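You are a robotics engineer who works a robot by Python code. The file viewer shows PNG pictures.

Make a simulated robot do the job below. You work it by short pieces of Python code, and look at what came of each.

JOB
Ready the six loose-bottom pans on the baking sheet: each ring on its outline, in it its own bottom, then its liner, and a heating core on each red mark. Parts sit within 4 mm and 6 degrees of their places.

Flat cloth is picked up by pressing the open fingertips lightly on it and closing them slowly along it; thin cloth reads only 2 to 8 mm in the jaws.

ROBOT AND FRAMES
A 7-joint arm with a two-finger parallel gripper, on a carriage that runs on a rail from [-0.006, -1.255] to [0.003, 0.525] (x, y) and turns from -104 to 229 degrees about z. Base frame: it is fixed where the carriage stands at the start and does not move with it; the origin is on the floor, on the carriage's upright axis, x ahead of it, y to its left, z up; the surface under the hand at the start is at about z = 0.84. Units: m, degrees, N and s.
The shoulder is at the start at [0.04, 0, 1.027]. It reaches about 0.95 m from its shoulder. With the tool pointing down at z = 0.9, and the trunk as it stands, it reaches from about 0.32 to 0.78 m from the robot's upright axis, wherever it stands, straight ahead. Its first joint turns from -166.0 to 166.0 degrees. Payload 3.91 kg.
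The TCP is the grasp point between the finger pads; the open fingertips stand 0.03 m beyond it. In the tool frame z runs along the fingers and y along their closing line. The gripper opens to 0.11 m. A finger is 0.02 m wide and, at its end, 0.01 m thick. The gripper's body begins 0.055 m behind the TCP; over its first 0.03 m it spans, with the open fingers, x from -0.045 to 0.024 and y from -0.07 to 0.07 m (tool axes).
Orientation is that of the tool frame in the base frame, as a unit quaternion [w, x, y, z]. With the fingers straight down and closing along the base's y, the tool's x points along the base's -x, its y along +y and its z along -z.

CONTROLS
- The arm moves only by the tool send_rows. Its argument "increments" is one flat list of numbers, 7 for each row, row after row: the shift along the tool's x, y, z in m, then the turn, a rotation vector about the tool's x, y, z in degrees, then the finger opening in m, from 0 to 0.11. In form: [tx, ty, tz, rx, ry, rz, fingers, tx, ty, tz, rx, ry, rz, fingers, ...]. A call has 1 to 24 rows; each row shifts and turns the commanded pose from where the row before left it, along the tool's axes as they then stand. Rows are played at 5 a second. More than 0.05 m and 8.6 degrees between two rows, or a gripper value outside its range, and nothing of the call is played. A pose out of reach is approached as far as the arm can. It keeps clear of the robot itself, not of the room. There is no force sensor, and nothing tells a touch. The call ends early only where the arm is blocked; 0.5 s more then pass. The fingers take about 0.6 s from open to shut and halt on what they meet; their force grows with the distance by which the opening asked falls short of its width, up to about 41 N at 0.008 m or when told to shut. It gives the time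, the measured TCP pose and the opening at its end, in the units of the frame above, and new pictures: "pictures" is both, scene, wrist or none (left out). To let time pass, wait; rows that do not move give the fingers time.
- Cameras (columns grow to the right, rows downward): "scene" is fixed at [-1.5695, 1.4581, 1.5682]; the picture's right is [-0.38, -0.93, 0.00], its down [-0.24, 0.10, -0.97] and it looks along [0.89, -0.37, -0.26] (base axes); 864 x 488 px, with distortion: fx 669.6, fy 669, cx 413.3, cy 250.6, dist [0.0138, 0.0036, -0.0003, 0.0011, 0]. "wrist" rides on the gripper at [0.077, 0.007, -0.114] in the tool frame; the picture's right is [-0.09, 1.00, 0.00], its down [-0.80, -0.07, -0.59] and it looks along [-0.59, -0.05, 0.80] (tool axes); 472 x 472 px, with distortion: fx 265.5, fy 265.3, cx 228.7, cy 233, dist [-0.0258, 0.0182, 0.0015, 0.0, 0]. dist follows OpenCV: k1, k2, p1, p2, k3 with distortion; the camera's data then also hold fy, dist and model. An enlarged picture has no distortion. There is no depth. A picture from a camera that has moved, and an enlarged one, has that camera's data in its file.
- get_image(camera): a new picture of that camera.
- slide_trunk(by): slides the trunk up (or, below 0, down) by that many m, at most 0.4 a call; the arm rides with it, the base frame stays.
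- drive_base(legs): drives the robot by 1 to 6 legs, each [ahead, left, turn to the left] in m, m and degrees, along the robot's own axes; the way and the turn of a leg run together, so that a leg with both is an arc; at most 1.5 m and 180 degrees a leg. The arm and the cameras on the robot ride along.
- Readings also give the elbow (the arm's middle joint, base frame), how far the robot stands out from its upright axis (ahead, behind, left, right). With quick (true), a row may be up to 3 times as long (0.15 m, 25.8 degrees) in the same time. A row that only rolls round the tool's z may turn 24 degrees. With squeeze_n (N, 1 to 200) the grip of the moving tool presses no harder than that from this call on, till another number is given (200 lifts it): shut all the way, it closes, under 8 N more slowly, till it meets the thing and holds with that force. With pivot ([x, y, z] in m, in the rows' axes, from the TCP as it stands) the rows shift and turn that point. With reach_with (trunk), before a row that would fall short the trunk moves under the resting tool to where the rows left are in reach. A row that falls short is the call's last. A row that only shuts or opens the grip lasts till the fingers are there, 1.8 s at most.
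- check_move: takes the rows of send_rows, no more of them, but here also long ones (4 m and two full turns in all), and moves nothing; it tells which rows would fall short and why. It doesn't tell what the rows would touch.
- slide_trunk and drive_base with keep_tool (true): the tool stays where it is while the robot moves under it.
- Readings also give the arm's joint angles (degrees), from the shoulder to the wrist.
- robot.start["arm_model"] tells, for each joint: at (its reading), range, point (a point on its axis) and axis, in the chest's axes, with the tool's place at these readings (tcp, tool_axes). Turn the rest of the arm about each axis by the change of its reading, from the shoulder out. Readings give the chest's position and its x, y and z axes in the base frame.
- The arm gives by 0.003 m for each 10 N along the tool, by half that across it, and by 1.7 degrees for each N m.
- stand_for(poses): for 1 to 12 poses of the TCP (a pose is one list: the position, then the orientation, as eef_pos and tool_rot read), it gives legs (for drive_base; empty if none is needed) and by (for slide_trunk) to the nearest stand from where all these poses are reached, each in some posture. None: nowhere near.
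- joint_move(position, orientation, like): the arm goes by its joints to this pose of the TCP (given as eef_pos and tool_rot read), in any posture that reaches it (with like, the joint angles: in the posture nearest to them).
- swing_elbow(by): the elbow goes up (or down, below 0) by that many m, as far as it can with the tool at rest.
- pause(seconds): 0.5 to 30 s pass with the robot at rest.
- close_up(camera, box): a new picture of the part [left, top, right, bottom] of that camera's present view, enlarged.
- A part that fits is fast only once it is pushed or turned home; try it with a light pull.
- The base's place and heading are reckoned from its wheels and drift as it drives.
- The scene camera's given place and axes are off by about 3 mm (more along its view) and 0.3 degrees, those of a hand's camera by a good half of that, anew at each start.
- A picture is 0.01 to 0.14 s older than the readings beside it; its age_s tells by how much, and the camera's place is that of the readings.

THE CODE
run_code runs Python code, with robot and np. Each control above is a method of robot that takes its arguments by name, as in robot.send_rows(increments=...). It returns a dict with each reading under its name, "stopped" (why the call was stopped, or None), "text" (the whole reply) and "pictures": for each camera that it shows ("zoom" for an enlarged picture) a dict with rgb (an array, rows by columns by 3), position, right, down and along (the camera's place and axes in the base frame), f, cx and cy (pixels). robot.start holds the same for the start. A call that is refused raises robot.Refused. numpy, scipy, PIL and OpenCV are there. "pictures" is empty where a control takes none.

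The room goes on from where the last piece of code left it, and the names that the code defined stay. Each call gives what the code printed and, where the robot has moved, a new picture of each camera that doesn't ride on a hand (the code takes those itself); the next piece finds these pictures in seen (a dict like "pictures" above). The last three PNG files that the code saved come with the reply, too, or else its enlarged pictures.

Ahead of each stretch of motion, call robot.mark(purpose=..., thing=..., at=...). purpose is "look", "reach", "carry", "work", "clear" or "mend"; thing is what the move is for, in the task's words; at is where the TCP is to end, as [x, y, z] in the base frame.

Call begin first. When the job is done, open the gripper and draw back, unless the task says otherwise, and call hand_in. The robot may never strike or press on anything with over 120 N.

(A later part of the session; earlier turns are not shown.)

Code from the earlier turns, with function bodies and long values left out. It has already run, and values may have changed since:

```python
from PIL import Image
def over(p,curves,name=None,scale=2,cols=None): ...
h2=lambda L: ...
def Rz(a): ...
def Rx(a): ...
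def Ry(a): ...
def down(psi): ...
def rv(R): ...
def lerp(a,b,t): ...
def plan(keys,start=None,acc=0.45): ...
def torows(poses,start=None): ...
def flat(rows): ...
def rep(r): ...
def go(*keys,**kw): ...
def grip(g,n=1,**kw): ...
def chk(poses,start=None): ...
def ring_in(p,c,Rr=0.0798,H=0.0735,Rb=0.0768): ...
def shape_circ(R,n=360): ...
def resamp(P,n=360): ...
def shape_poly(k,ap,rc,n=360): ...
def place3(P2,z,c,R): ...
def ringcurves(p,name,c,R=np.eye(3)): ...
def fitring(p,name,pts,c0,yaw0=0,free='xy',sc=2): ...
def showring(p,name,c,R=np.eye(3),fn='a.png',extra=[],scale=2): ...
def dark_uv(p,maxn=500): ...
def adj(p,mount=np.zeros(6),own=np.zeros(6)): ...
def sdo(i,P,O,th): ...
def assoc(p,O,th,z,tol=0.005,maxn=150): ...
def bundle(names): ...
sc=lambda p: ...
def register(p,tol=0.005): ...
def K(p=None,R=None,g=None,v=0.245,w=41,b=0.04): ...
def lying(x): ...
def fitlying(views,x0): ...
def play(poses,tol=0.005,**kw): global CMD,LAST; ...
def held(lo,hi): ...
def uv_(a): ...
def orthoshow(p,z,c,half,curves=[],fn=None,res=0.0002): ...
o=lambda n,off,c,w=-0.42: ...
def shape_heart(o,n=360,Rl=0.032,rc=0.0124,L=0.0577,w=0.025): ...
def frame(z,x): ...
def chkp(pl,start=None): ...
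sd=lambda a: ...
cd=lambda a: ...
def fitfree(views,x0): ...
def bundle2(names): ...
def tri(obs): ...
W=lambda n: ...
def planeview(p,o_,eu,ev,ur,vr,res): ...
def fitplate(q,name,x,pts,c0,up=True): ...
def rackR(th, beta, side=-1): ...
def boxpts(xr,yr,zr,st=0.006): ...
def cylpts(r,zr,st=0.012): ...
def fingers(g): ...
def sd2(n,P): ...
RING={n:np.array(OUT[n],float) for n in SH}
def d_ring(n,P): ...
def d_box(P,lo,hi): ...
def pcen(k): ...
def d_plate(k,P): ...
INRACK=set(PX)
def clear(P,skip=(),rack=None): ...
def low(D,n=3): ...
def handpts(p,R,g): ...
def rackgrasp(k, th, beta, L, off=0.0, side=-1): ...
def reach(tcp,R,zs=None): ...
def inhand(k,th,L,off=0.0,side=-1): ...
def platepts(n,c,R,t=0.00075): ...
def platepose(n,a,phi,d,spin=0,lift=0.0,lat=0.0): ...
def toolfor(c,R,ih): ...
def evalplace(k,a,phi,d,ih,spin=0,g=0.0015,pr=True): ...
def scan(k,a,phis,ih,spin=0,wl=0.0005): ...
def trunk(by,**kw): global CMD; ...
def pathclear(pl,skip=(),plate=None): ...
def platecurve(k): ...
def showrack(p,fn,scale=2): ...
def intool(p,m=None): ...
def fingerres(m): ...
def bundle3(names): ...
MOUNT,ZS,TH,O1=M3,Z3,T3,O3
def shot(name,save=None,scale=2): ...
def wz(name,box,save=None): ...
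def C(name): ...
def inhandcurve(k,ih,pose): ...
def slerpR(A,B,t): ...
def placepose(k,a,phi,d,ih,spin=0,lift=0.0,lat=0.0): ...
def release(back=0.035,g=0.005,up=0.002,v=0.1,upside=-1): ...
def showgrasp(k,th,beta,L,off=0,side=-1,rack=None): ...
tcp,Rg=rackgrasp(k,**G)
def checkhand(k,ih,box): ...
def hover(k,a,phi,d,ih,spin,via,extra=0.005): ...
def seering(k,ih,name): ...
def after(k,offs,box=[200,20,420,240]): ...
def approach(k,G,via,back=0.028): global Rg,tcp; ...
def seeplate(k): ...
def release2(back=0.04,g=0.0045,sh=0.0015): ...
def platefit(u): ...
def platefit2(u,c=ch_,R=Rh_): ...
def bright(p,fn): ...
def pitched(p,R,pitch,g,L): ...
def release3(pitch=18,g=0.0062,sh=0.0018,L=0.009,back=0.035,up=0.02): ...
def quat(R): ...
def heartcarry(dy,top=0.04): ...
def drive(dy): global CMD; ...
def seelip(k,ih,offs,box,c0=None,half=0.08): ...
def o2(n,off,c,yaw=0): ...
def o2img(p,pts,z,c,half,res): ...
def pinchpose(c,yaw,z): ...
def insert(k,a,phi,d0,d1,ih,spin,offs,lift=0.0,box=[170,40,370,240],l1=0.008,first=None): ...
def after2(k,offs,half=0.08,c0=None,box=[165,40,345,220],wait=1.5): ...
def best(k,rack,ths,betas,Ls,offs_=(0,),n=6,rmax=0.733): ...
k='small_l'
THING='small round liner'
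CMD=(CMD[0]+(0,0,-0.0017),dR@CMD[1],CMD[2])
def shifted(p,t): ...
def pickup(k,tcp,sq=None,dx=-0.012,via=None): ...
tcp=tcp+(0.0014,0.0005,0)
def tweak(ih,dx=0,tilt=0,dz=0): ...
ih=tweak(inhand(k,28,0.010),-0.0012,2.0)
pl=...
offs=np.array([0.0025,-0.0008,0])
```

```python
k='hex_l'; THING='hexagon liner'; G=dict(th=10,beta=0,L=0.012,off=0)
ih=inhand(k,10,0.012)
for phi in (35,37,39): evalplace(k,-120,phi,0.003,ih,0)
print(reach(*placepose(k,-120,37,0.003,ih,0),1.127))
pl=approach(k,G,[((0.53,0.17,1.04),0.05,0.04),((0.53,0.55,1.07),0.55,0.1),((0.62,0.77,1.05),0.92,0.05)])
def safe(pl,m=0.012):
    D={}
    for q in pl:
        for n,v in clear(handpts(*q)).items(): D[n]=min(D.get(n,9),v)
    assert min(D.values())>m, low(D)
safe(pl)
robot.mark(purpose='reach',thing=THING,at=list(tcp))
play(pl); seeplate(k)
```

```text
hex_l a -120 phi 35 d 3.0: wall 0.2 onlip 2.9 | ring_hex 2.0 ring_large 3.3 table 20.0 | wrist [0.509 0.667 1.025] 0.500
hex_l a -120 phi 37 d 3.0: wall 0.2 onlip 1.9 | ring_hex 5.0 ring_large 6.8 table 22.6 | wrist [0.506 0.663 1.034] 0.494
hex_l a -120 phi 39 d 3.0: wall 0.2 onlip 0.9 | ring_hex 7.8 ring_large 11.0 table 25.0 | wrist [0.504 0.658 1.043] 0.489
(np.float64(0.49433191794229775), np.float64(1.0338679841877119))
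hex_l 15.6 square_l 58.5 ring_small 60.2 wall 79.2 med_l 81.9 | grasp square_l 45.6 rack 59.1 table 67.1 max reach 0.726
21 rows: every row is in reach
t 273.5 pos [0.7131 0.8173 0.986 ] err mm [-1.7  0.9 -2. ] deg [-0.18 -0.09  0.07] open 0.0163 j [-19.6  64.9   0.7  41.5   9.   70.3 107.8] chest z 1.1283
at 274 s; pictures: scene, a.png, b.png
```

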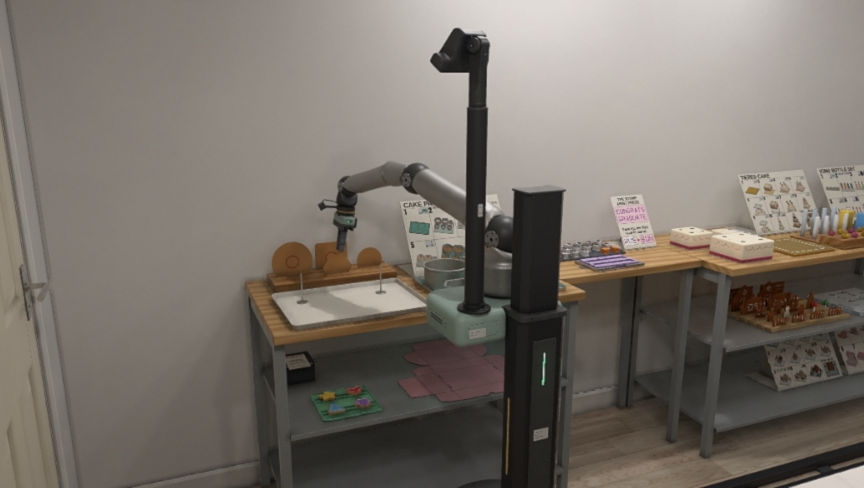

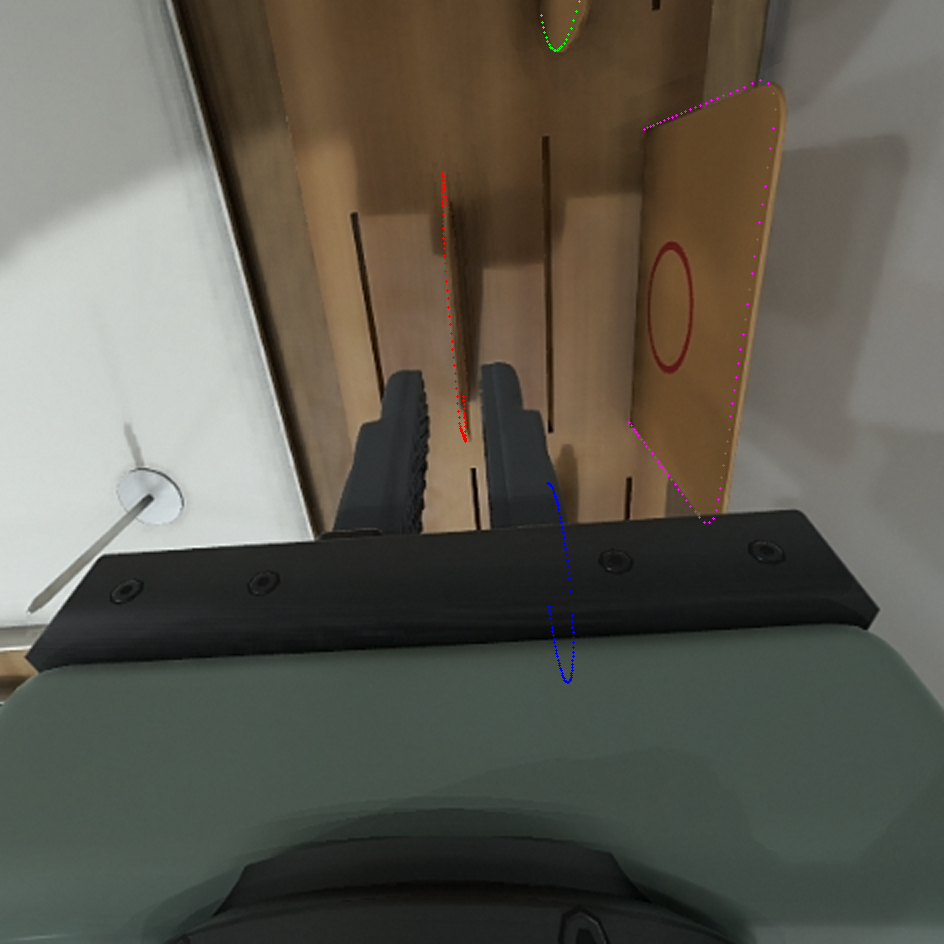

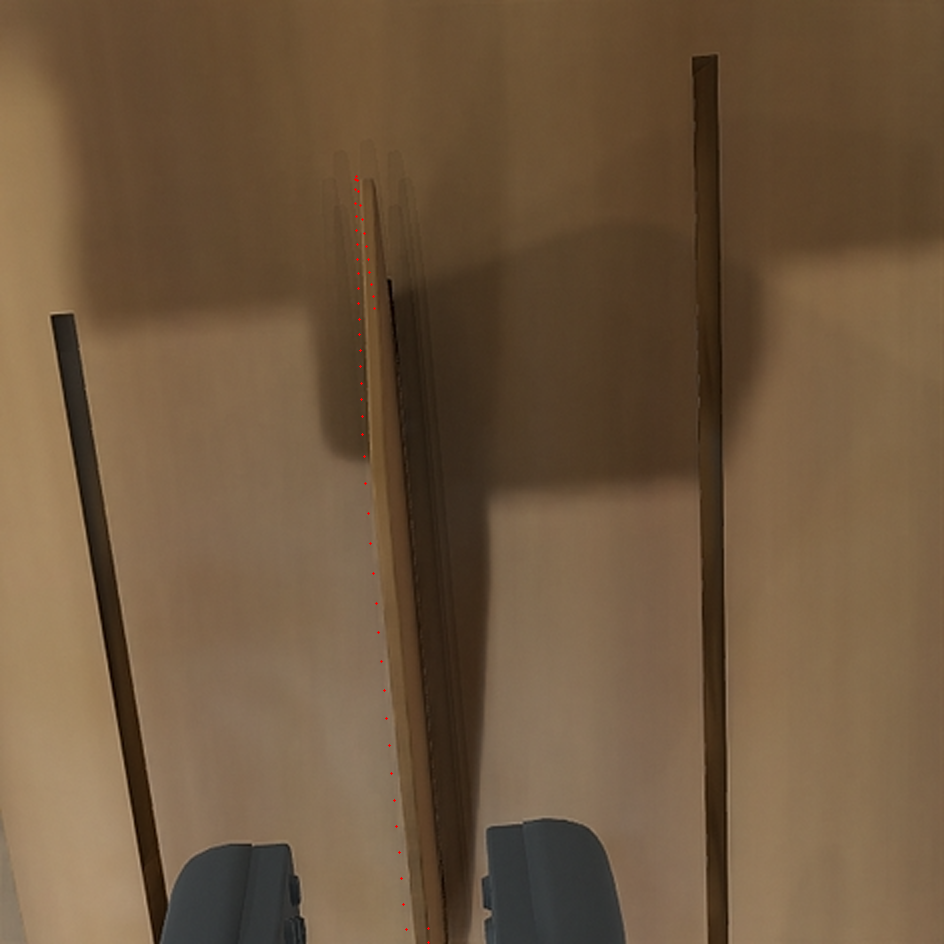

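```python
tcp=tcp+(0.0013,-0.0004,0)
pickup(k,tcp,dx=-0.015)
ih=inhand(k,10,0.012); checkhand(k,ih,[295,205,385,285])
```

```text
t 274.5 pos [0.7137 0.8233 0.9609] err mm [-2.4  2.4  0.5] deg [-0.27 -0.16 -0.01] open 0.0163 j [-20.   67.2   0.7  41.2   9.1  68.2 107.9] chest z 1.1283 
t 275.1 pos [0.7139 0.8233 0.961 ] err mm [-2.2  2.4  0.6] deg [-0.26 -0.17  0.07] open 0.0002 j [-20.   67.2   0.7  41.2   9.1  68.1 107.8] chest z 1.1283 
t 276.7 pos [0.6969 0.8219 1.0248] err mm [-4.2  1.  -0.6] deg [-0.26 -0.15 -0.09] open 0.0002 j [-20.5  59.4   0.4  46.3   9.2  70.8 108.7] chest z 1.1282
at 277 s; pictures: scene, a.png, b.png
```

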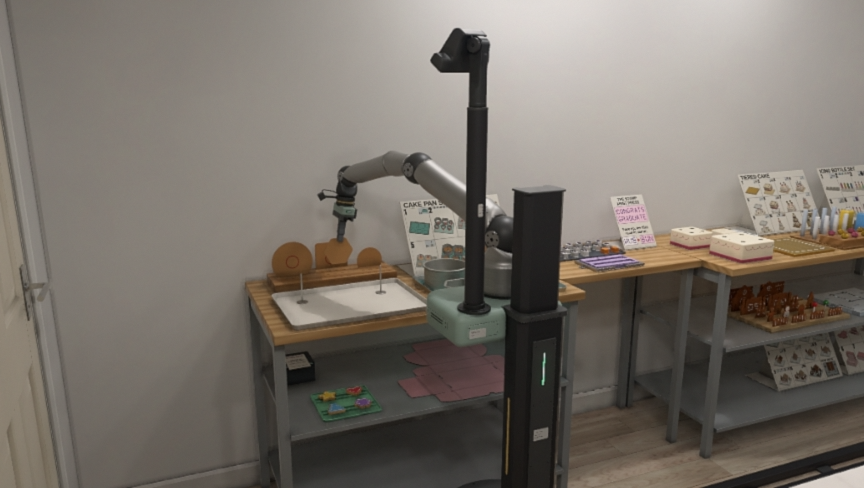

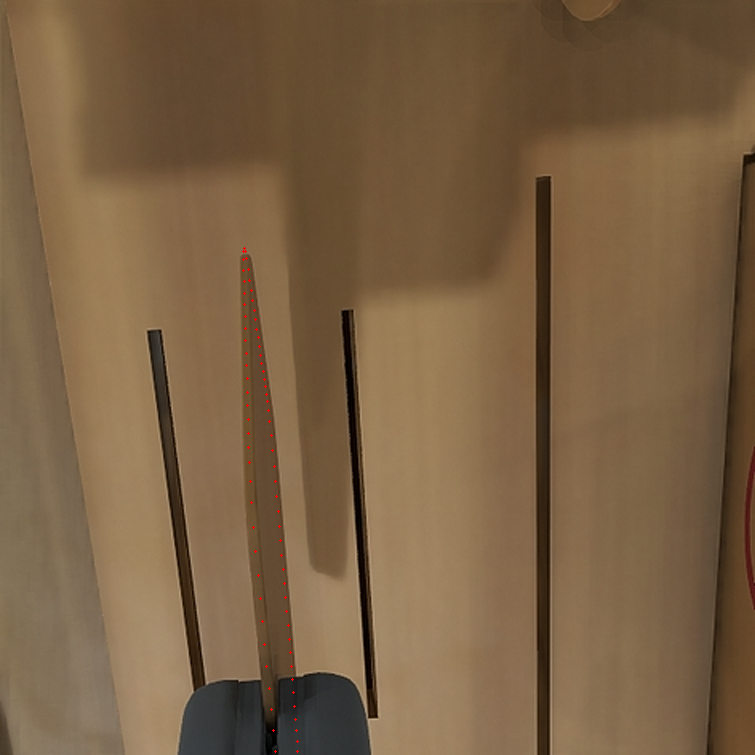

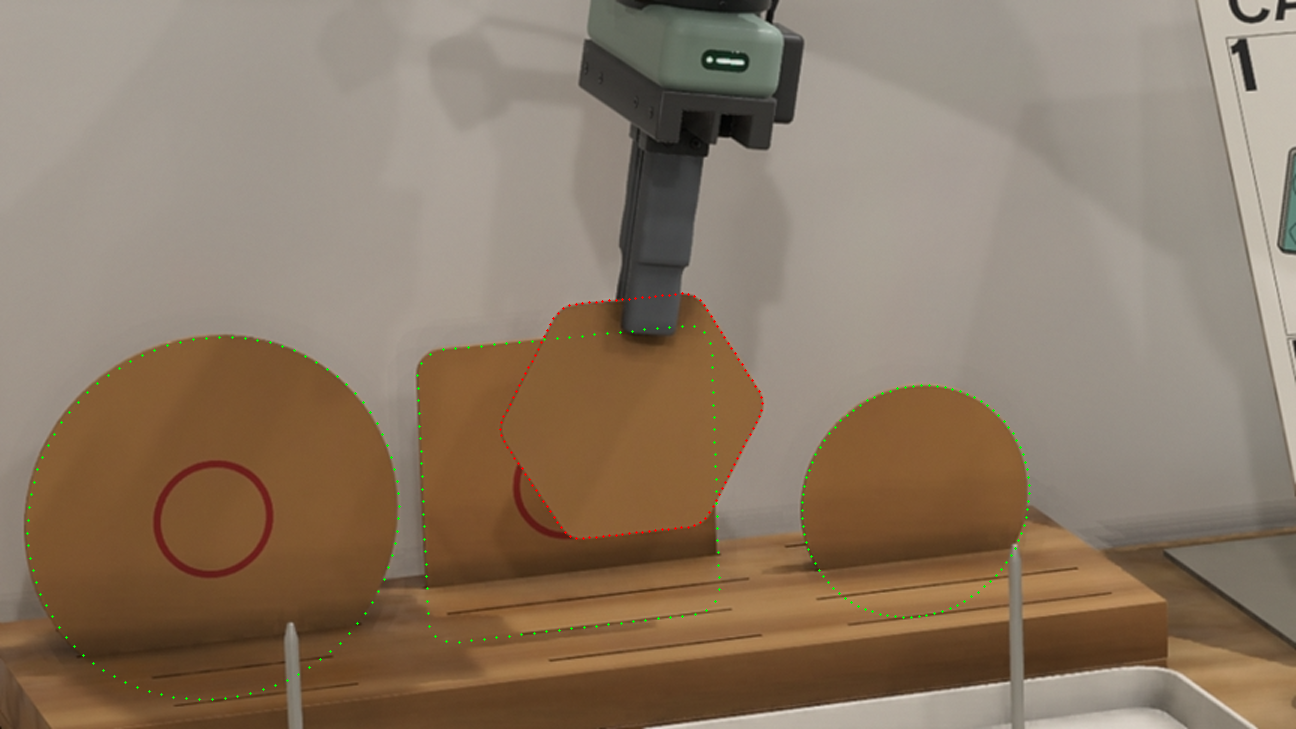

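```python
ih=tweak(ih,-0.0006,0)
pl,hp=hover(k,-120,38.5,0.001,ih,0,[((0.63,0.79,1.09),0.15,0.05),((0.46,0.62,1.08),0.8,0.06)])
evalplace(k,-120,38.5,0.0025,ih,0)
assert 'every row' in chkp(pl+[placepose(k,-120,38.5,0.0025,ih,0)+(0.0,)])
def safe2(pl,n,ih,m=0.009):
    D={}
    for q in pl:
        P=np.r_[handpts(*q),platepts(n,q[0]+q[1]@ih[0],q[1]@ih[1])]
        for n_,v in clear(P).items(): D[n_]=min(D.get(n_,9),v)
    D['ring_'+n]+=0.005; assert min(D.values())>m, low(D)
safe2(pl,'hex',ih)
robot.mark(purpose='carry',thing=THING,at=list(placepose(k,-120,38.5,0.0025,ih,0,lift=0.002)[0]))
play(pl); held(-0.0005,0.004); seering(k,ih,'h_'+k)
orthoshow(C('h_'+k),ZS,RING['hex'],0.075,[o2('hex',0.0012,RING['hex']),o2('hex',0.005,RING['hex'])],'c.png',res=0.00016);
```

```text
[0.3942 0.5429 0.9708] ring_hex 11.4 ring_large 31.1 core1 36.1 table 37.7 ring_heart 39.4 max reach 0.712
hex_l a -120 phi 38 d 2.5: wall 0.4 onlip 0.7 | ring_hex 6.8 ring_large 10.2 table 24.5 | wrist [0.504 0.66  1.04 ] 0.490
15 rows: every row is in reach
t 280.0 pos [0.3929 0.5444 0.9704] err mm [-1.3  1.5 -0.4] deg [0.02 0.01 0.09] open 0.0002 j [-15.2  40.1   0.2 111.3 -24.7  77.8  67.7] chest z 1.1281
at 280 s; pictures: scene, a.png, b.png, c.png
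```

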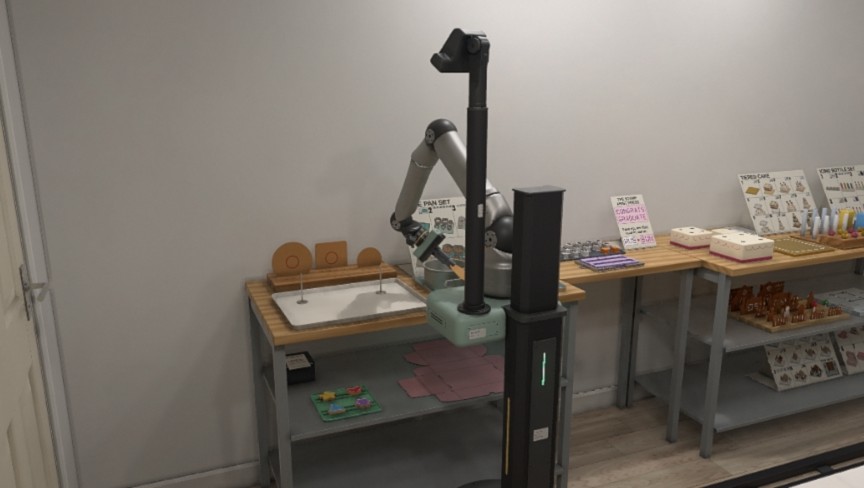

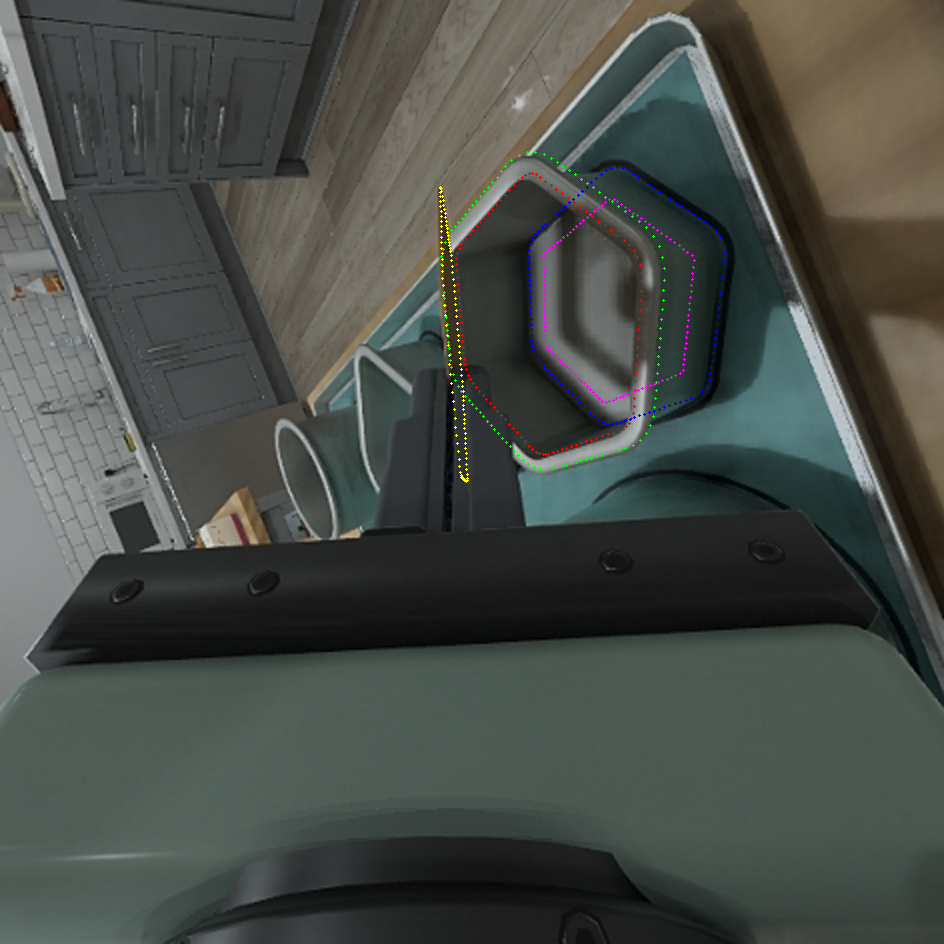

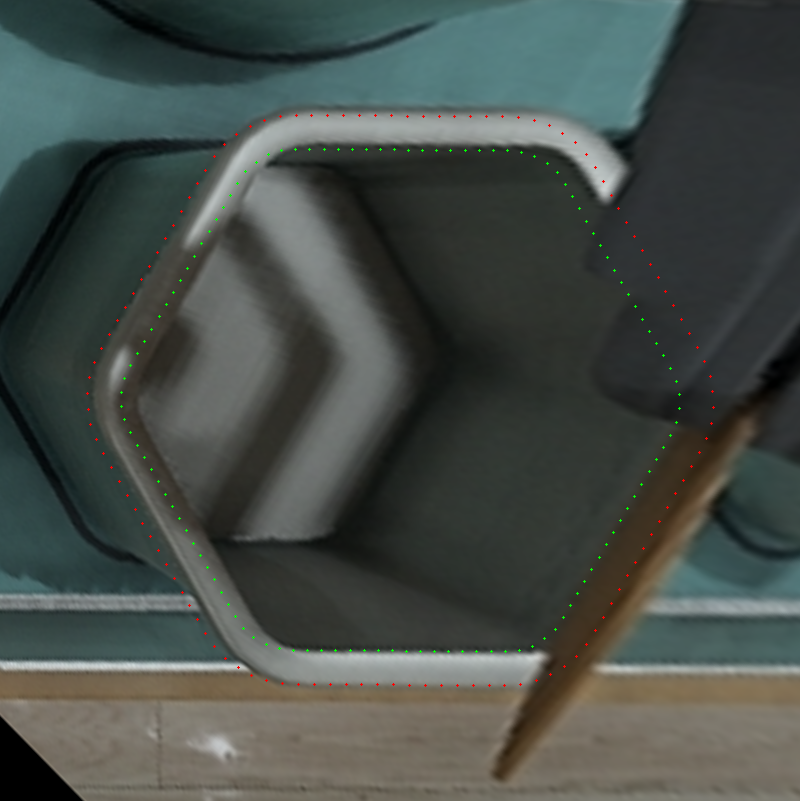

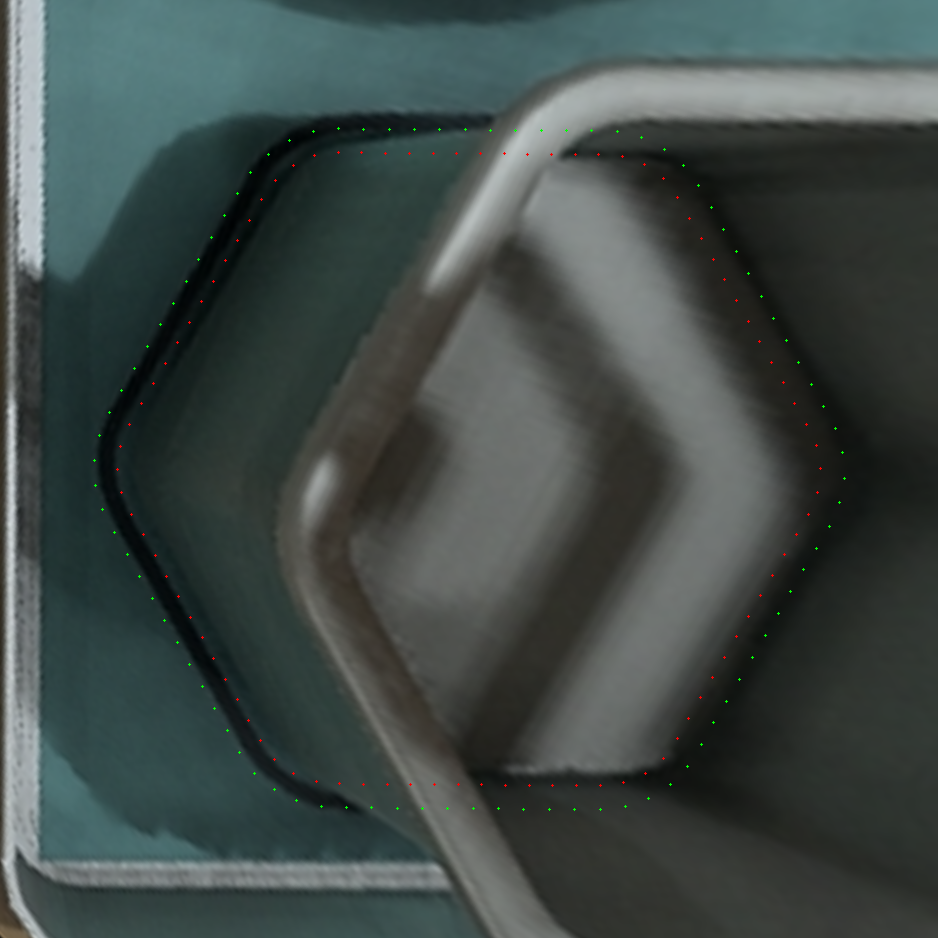

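```python
offs=np.array([0.0007,-0.0017,0])
insert(k,-120,38.5,0.0,0.0025,ih,0,offs,lift=0.0025)
Image.open('a.png').save('d.png')
release3(pitch=14,g=0.0056,sh=0.0015,L=0.011,back=0.035,up=0.025)
after2(k,offs,half=0.075,box=[160,50,340,230])
```

```text
6 rows: every row is in reach
t 281.5 pos [0.393  0.5407 0.9165] err mm [-1.1  0.8 -0.8] deg [-0.24  0.05  0.  ] open 0.0002 j [-14.3  46.8   0.7 110.3 -26.   72.8  70.4] chest z 1.1251 
t 282.2 pos [0.3931 0.5417 0.9166] err mm [-0.5  2.6 -1.8] deg [-0.1  -0.    0.01] open 0.0068 j [-14.3  46.7   0.7 110.3 -25.9  72.9  70.3] chest z 1.1251 
t 283.8 pos [0.4055 0.5525 0.9725] err mm [-1.7  1.5 -1.2] deg [-0.03 -0.   -0.13] open 0.0068 j [-10.   34.4   3.4 113.7 -21.4  68.2  65.1] chest z 1.1251
at 284 s; pictures: scene, a.png, b.png, c.png
```

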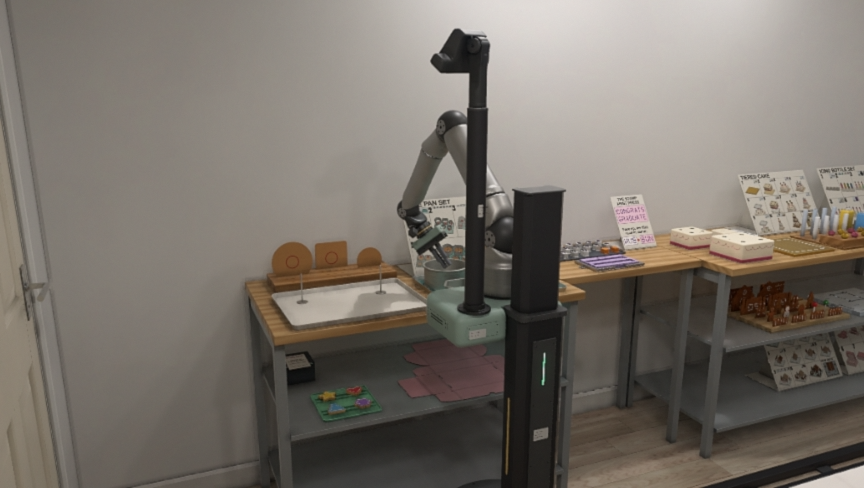

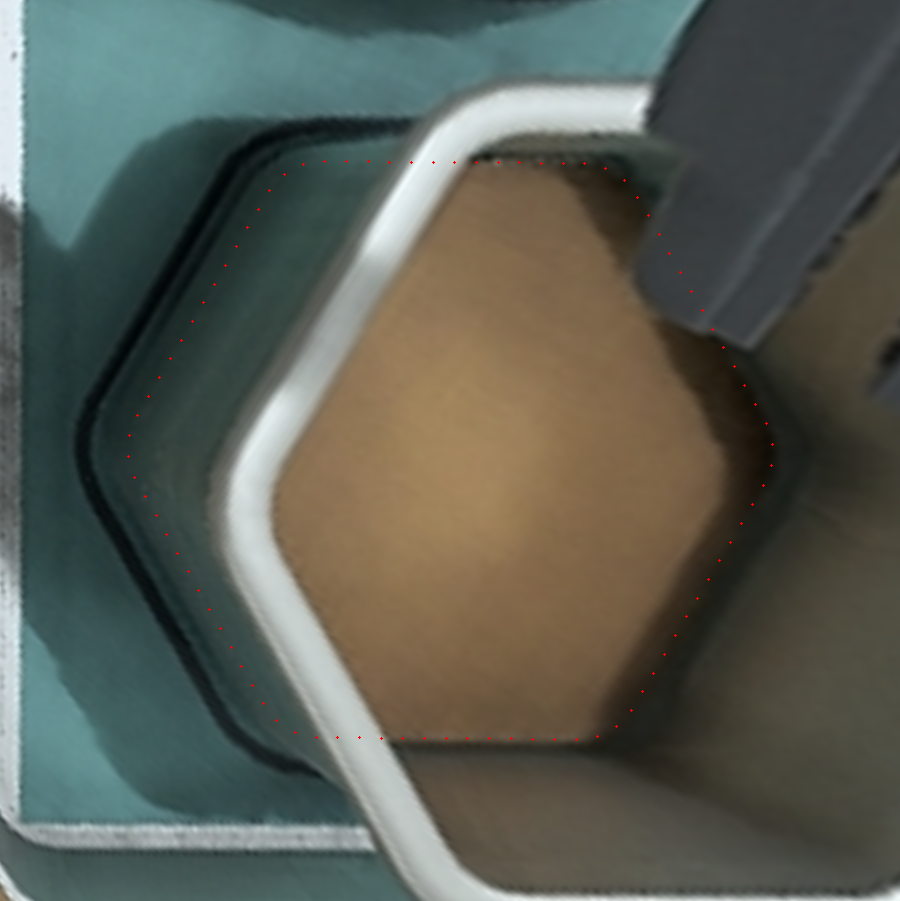

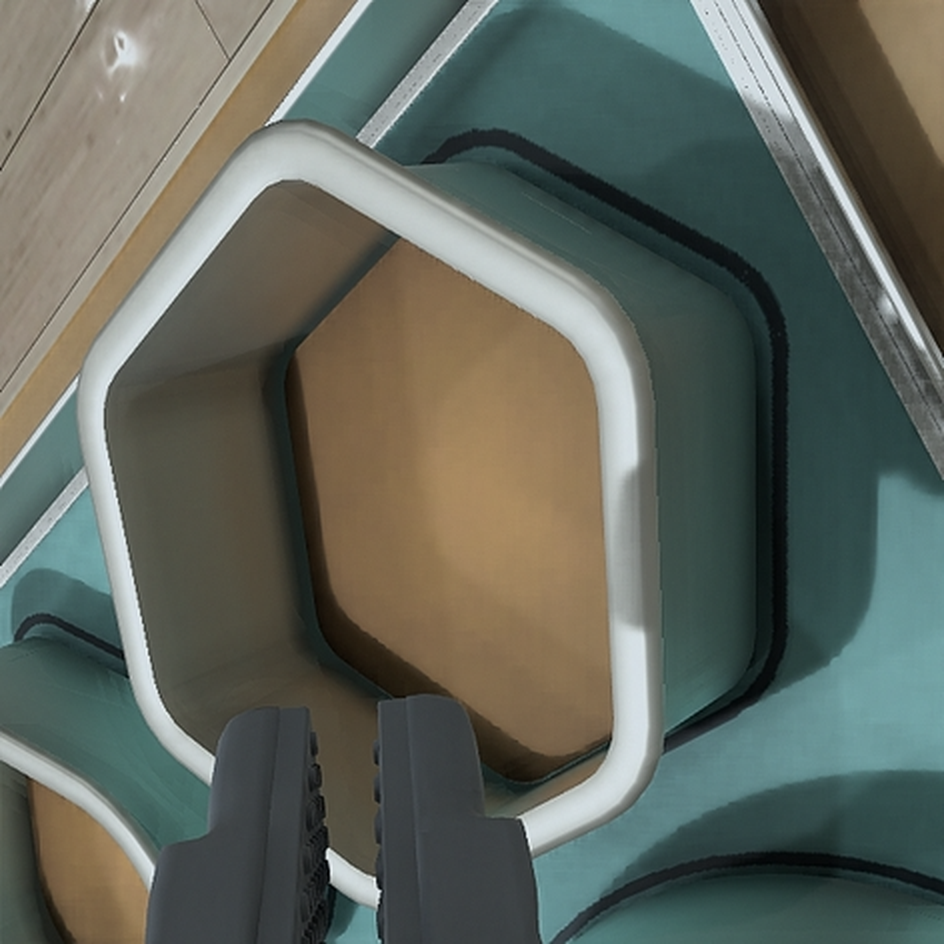

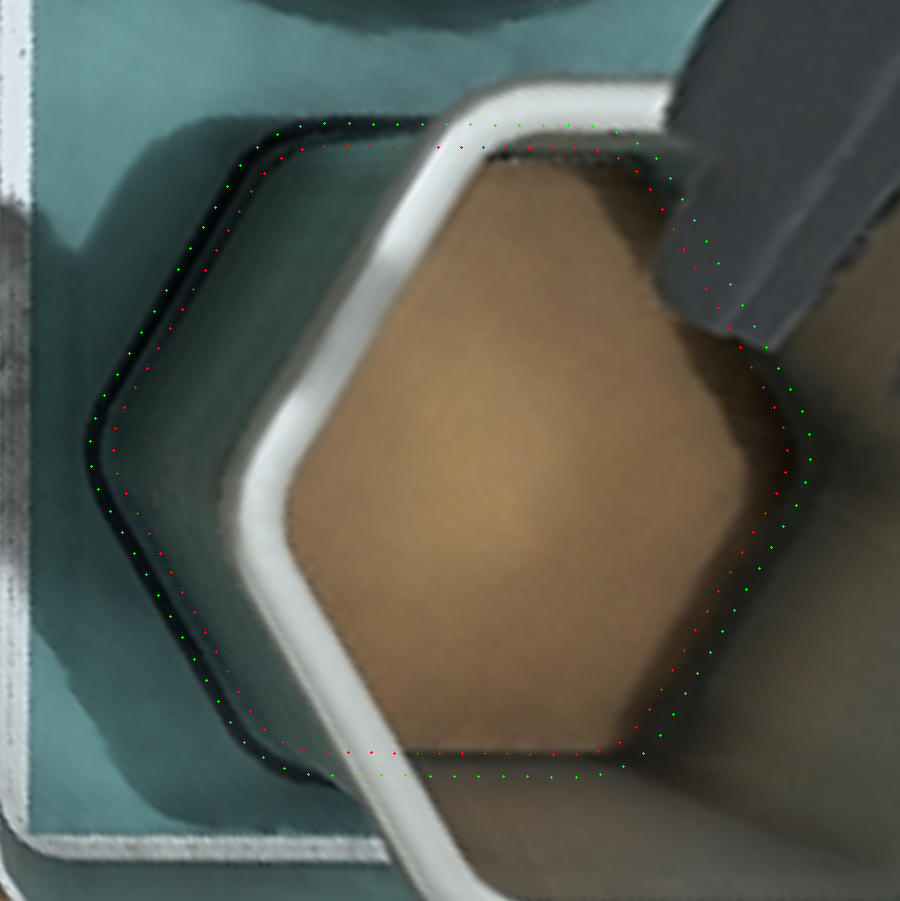

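```python
k='med_l'; THING='medium round liner'; G=dict(th=10,beta=0.5,L=0.011,off=0)
ih=inhand(k,10,0.011)
for phi in (47,48,49,50): evalplace(k,-90,phi,0.005,ih,10)
pl=approach(k,G,[((0.46,0.60,1.04),0.3,0.05),((0.62,0.67,1.05),0.85,0.06)])
safe(pl)
robot.mark(purpose='reach',thing=THING,at=list(tcp))
play(pl); seeplate(k)
```

```text
med_l a -90 phi 47 d 5.0: wall 0.8 onlip -2.4 | ring_med 1.5 table 38.8 ring_heart 39.7 | wrist [0.365 0.394 1.08 ] 0.352
med_l a -90 phi 48 d 5.0: wall 0.8 onlip -3.0 | ring_med 3.2 table 39.9 ring_heart 41.7 | wrist [0.365 0.39  1.084] 0.353
med_l a -90 phi 49 d 5.0: wall 0.8 onlip -3.7 | ring_med 4.8 table 41.1 ring_heart 43.3 | wrist [0.365 0.387 1.088] 0.354
med_l a -90 phi 50 d 5.0: wall 0.8 onlip -4.4 | ring_med 6.4 table 42.2 ring_heart 44.9 | wrist [0.365 0.383 1.091] 0.355
med_l 18.2 wall 40.1 ring_large 47.2 card 50.9 ring_hex 58.2 | grasp wall 39.9 card 50.9 rack 62.6 max reach 0.726
14 rows: every row is in reach
t 286.5 pos [0.7525 0.682  0.9915] err mm [-1.8  1.  -0.1] deg [-0.02  0.08  0.13] open 0.0156 j [-8.  65.   1.7 40.5  8.6 72.5 97.1] chest z 1.1267
at 287 s; pictures: scene, a.png, b.png
```

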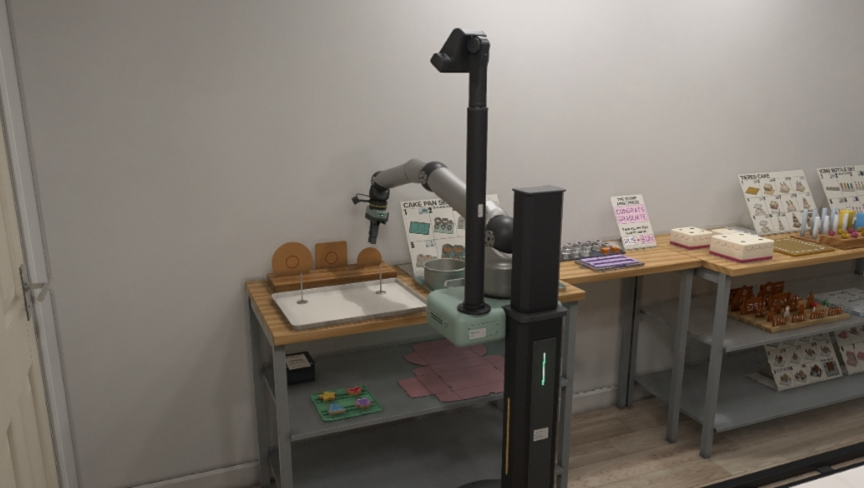

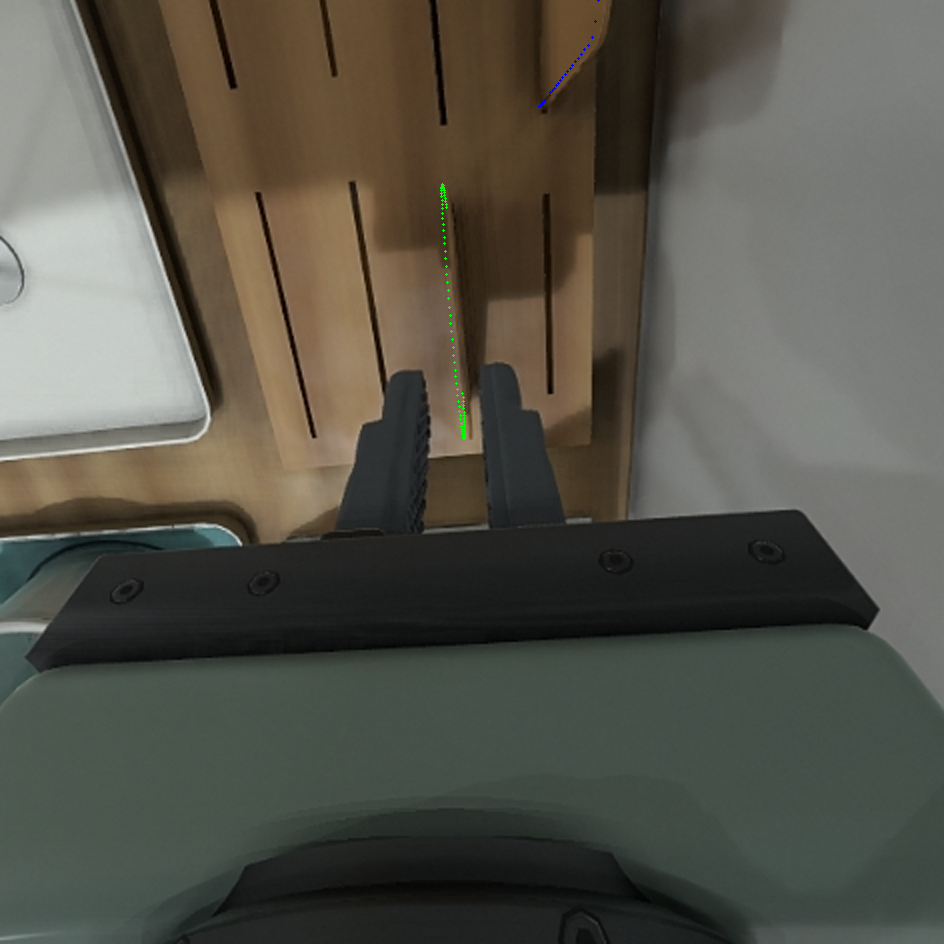

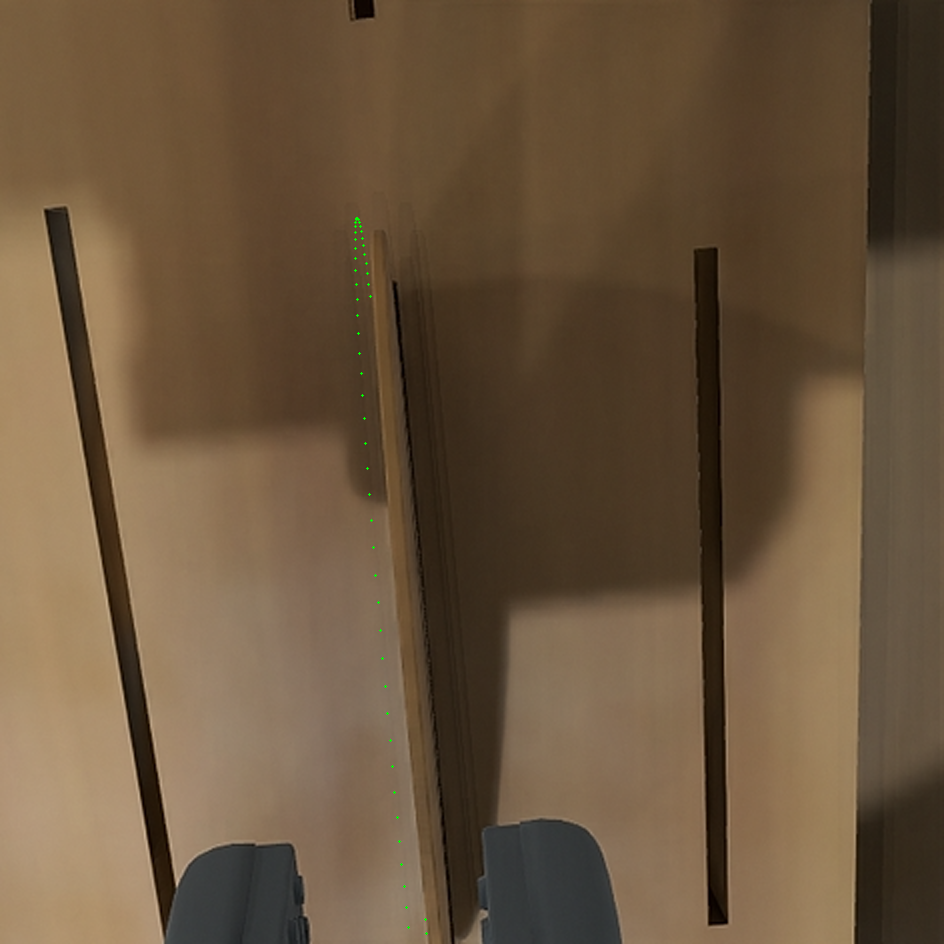

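```python
tcp=tcp+(0.0025,-0.0013,0)
pickup(k,tcp,dx=-0.015,via=tcp-0.018*Rg[:,2])
ih=inhand(k,10,0.011); checkhand(k,ih,[325,205,415,285])
```

```text
t 287.5 pos [0.756  0.6857 0.9645] err mm [-1.1  1.2  0.4] deg [-0.02 -0.08  0.12] open 0.0156 j [-8.3 67.6  1.6 39.7  8.7 70.6 96.9] chest z 1.1267 
t 288.1 pos [0.756  0.6858 0.9647] err mm [-1.1  1.3  0.6] deg [-0.1  -0.15 -0.05] open 0.0003 j [-8.3 67.6  1.6 39.7  8.7 70.6 97. ] chest z 1.1267 
t 289.8 pos [0.7405 0.6841 1.0286] err mm [-1.6 -0.4 -0.5] deg [-0.1  -0.15 -0.05] open 0.0003 j [-8.5 59.8  1.4 44.8  8.9 73.2 97.6] chest z 1.1267
at 290 s; pictures: scene, a.png, b.png
```

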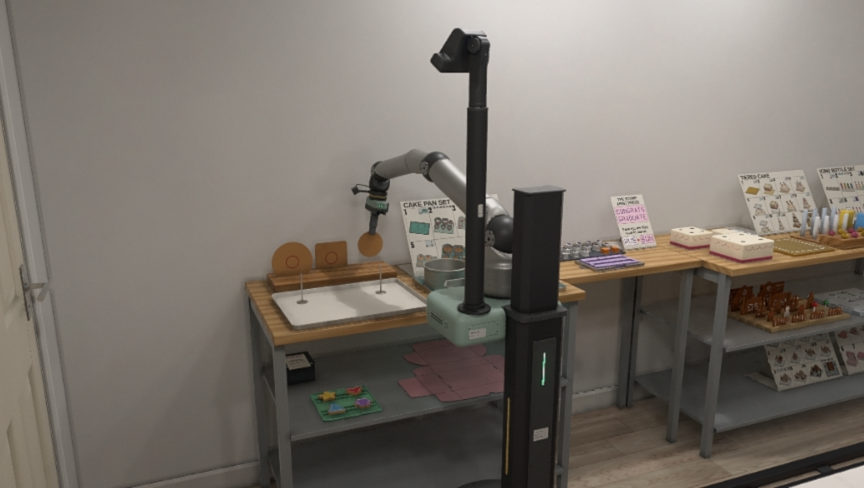

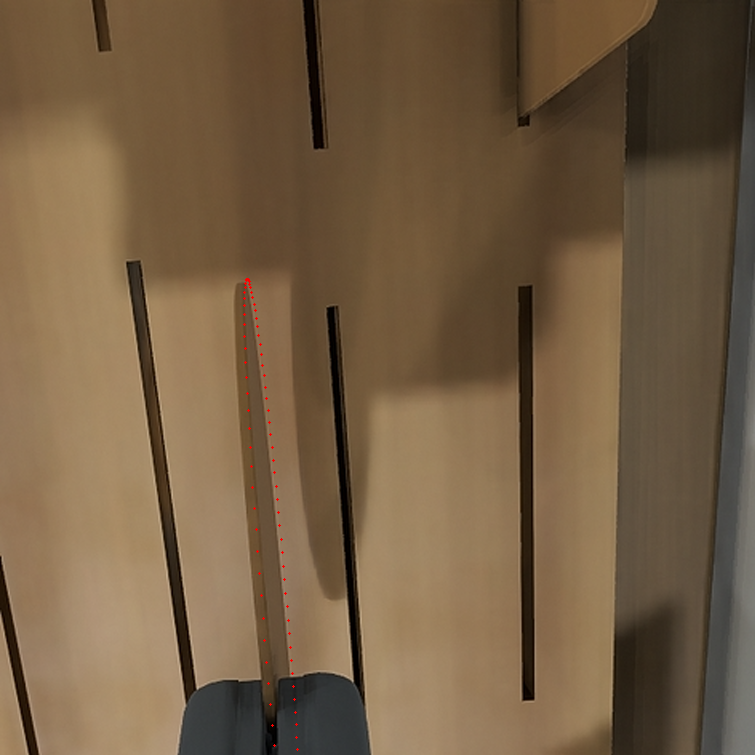

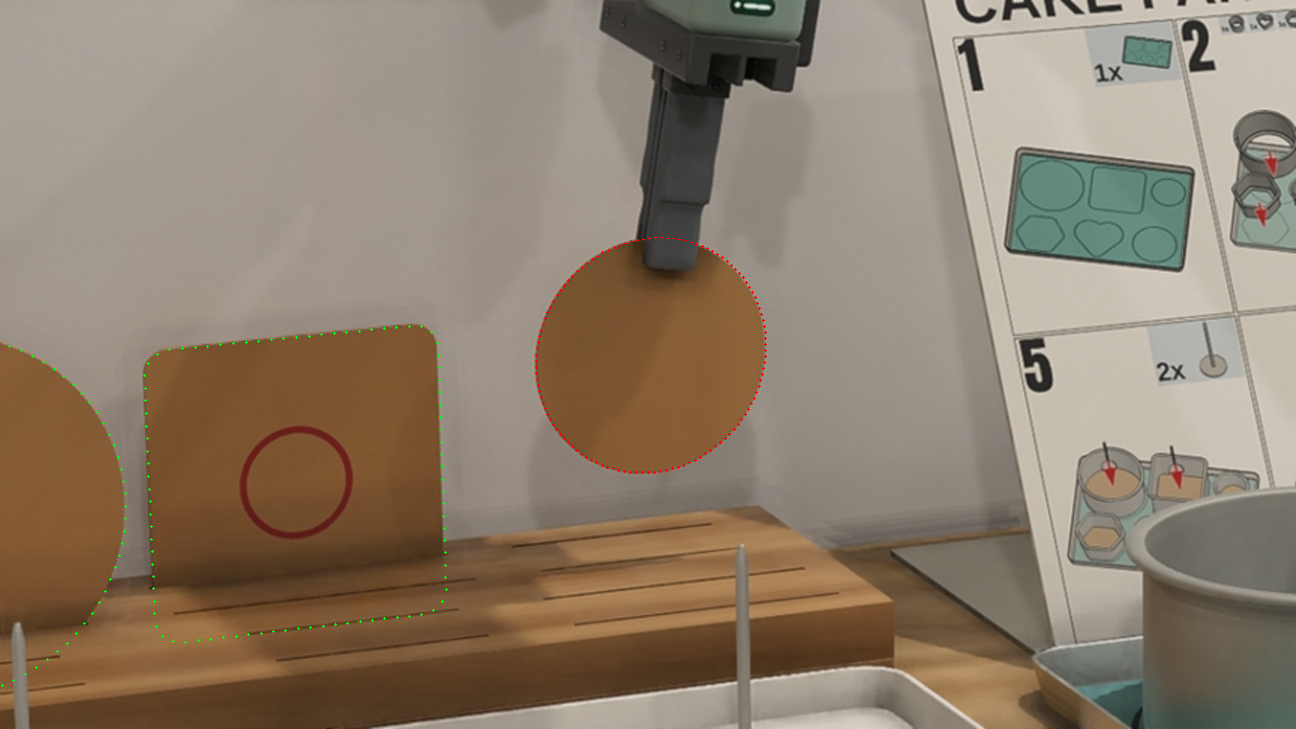

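```python
ih=tweak(inhand(k,10,0.011),-0.0005,0.9)
pl,hp=hover(k,-90,48,0.001,ih,10,[((0.64,0.66,1.09),0.15,0.05),((0.44,0.42,1.09),0.75,0.08)])
evalplace(k,-90,48,0.006,ih,10)
fp,fR=placepose(k,-90,48,0.006,ih,10,lift=0.0025); p2,R2=pitched(fp,fR,14,0.0055,0.01)
t=chkp(pl+[(fp,fR,0.0),(p2,R2,0.0),(p2-0.035*R2[:,2]+(0,0,0.025),R2,0.0)]); assert 'every row' in t
safe2(pl,'med',ih)
robot.mark(purpose='carry',thing=THING,at=list(fp))
play(pl); held(-0.0005,0.004); seering(k,ih,'h_'+k)
orthoshow(C('h_'+k),ZS,RING['med'],0.075,[o2('med',0.0012,RING['med']),o2('med',0.005,RING['med'])],'c.png',res=0.00016);
```

```text
[0.364  0.2569 1.013 ] ring_med 17.9 rack 48.9 table 56.9 ring_large 57.0 card 62.4 max reach 0.710
med_l a -90 phi 48 d 6.0: wall 0.6 onlip -2.0 | ring_med 3.8 table 40.0 ring_heart 42.9 | wrist [0.365 0.387 1.087] 0.353
20 rows: every row is in reach
t 293.5 pos [0.3614 0.2586 1.0115] err mm [-2.6  1.7 -1.5] deg [-0.12  0.09 -0.  ] open 0.0003 j [  8.9  19.5 -16.7 135.5 -77.7  32.9  47.5] chest z 1.1272
at 294 s; pictures: scene, a.png, b.png, c.png
```

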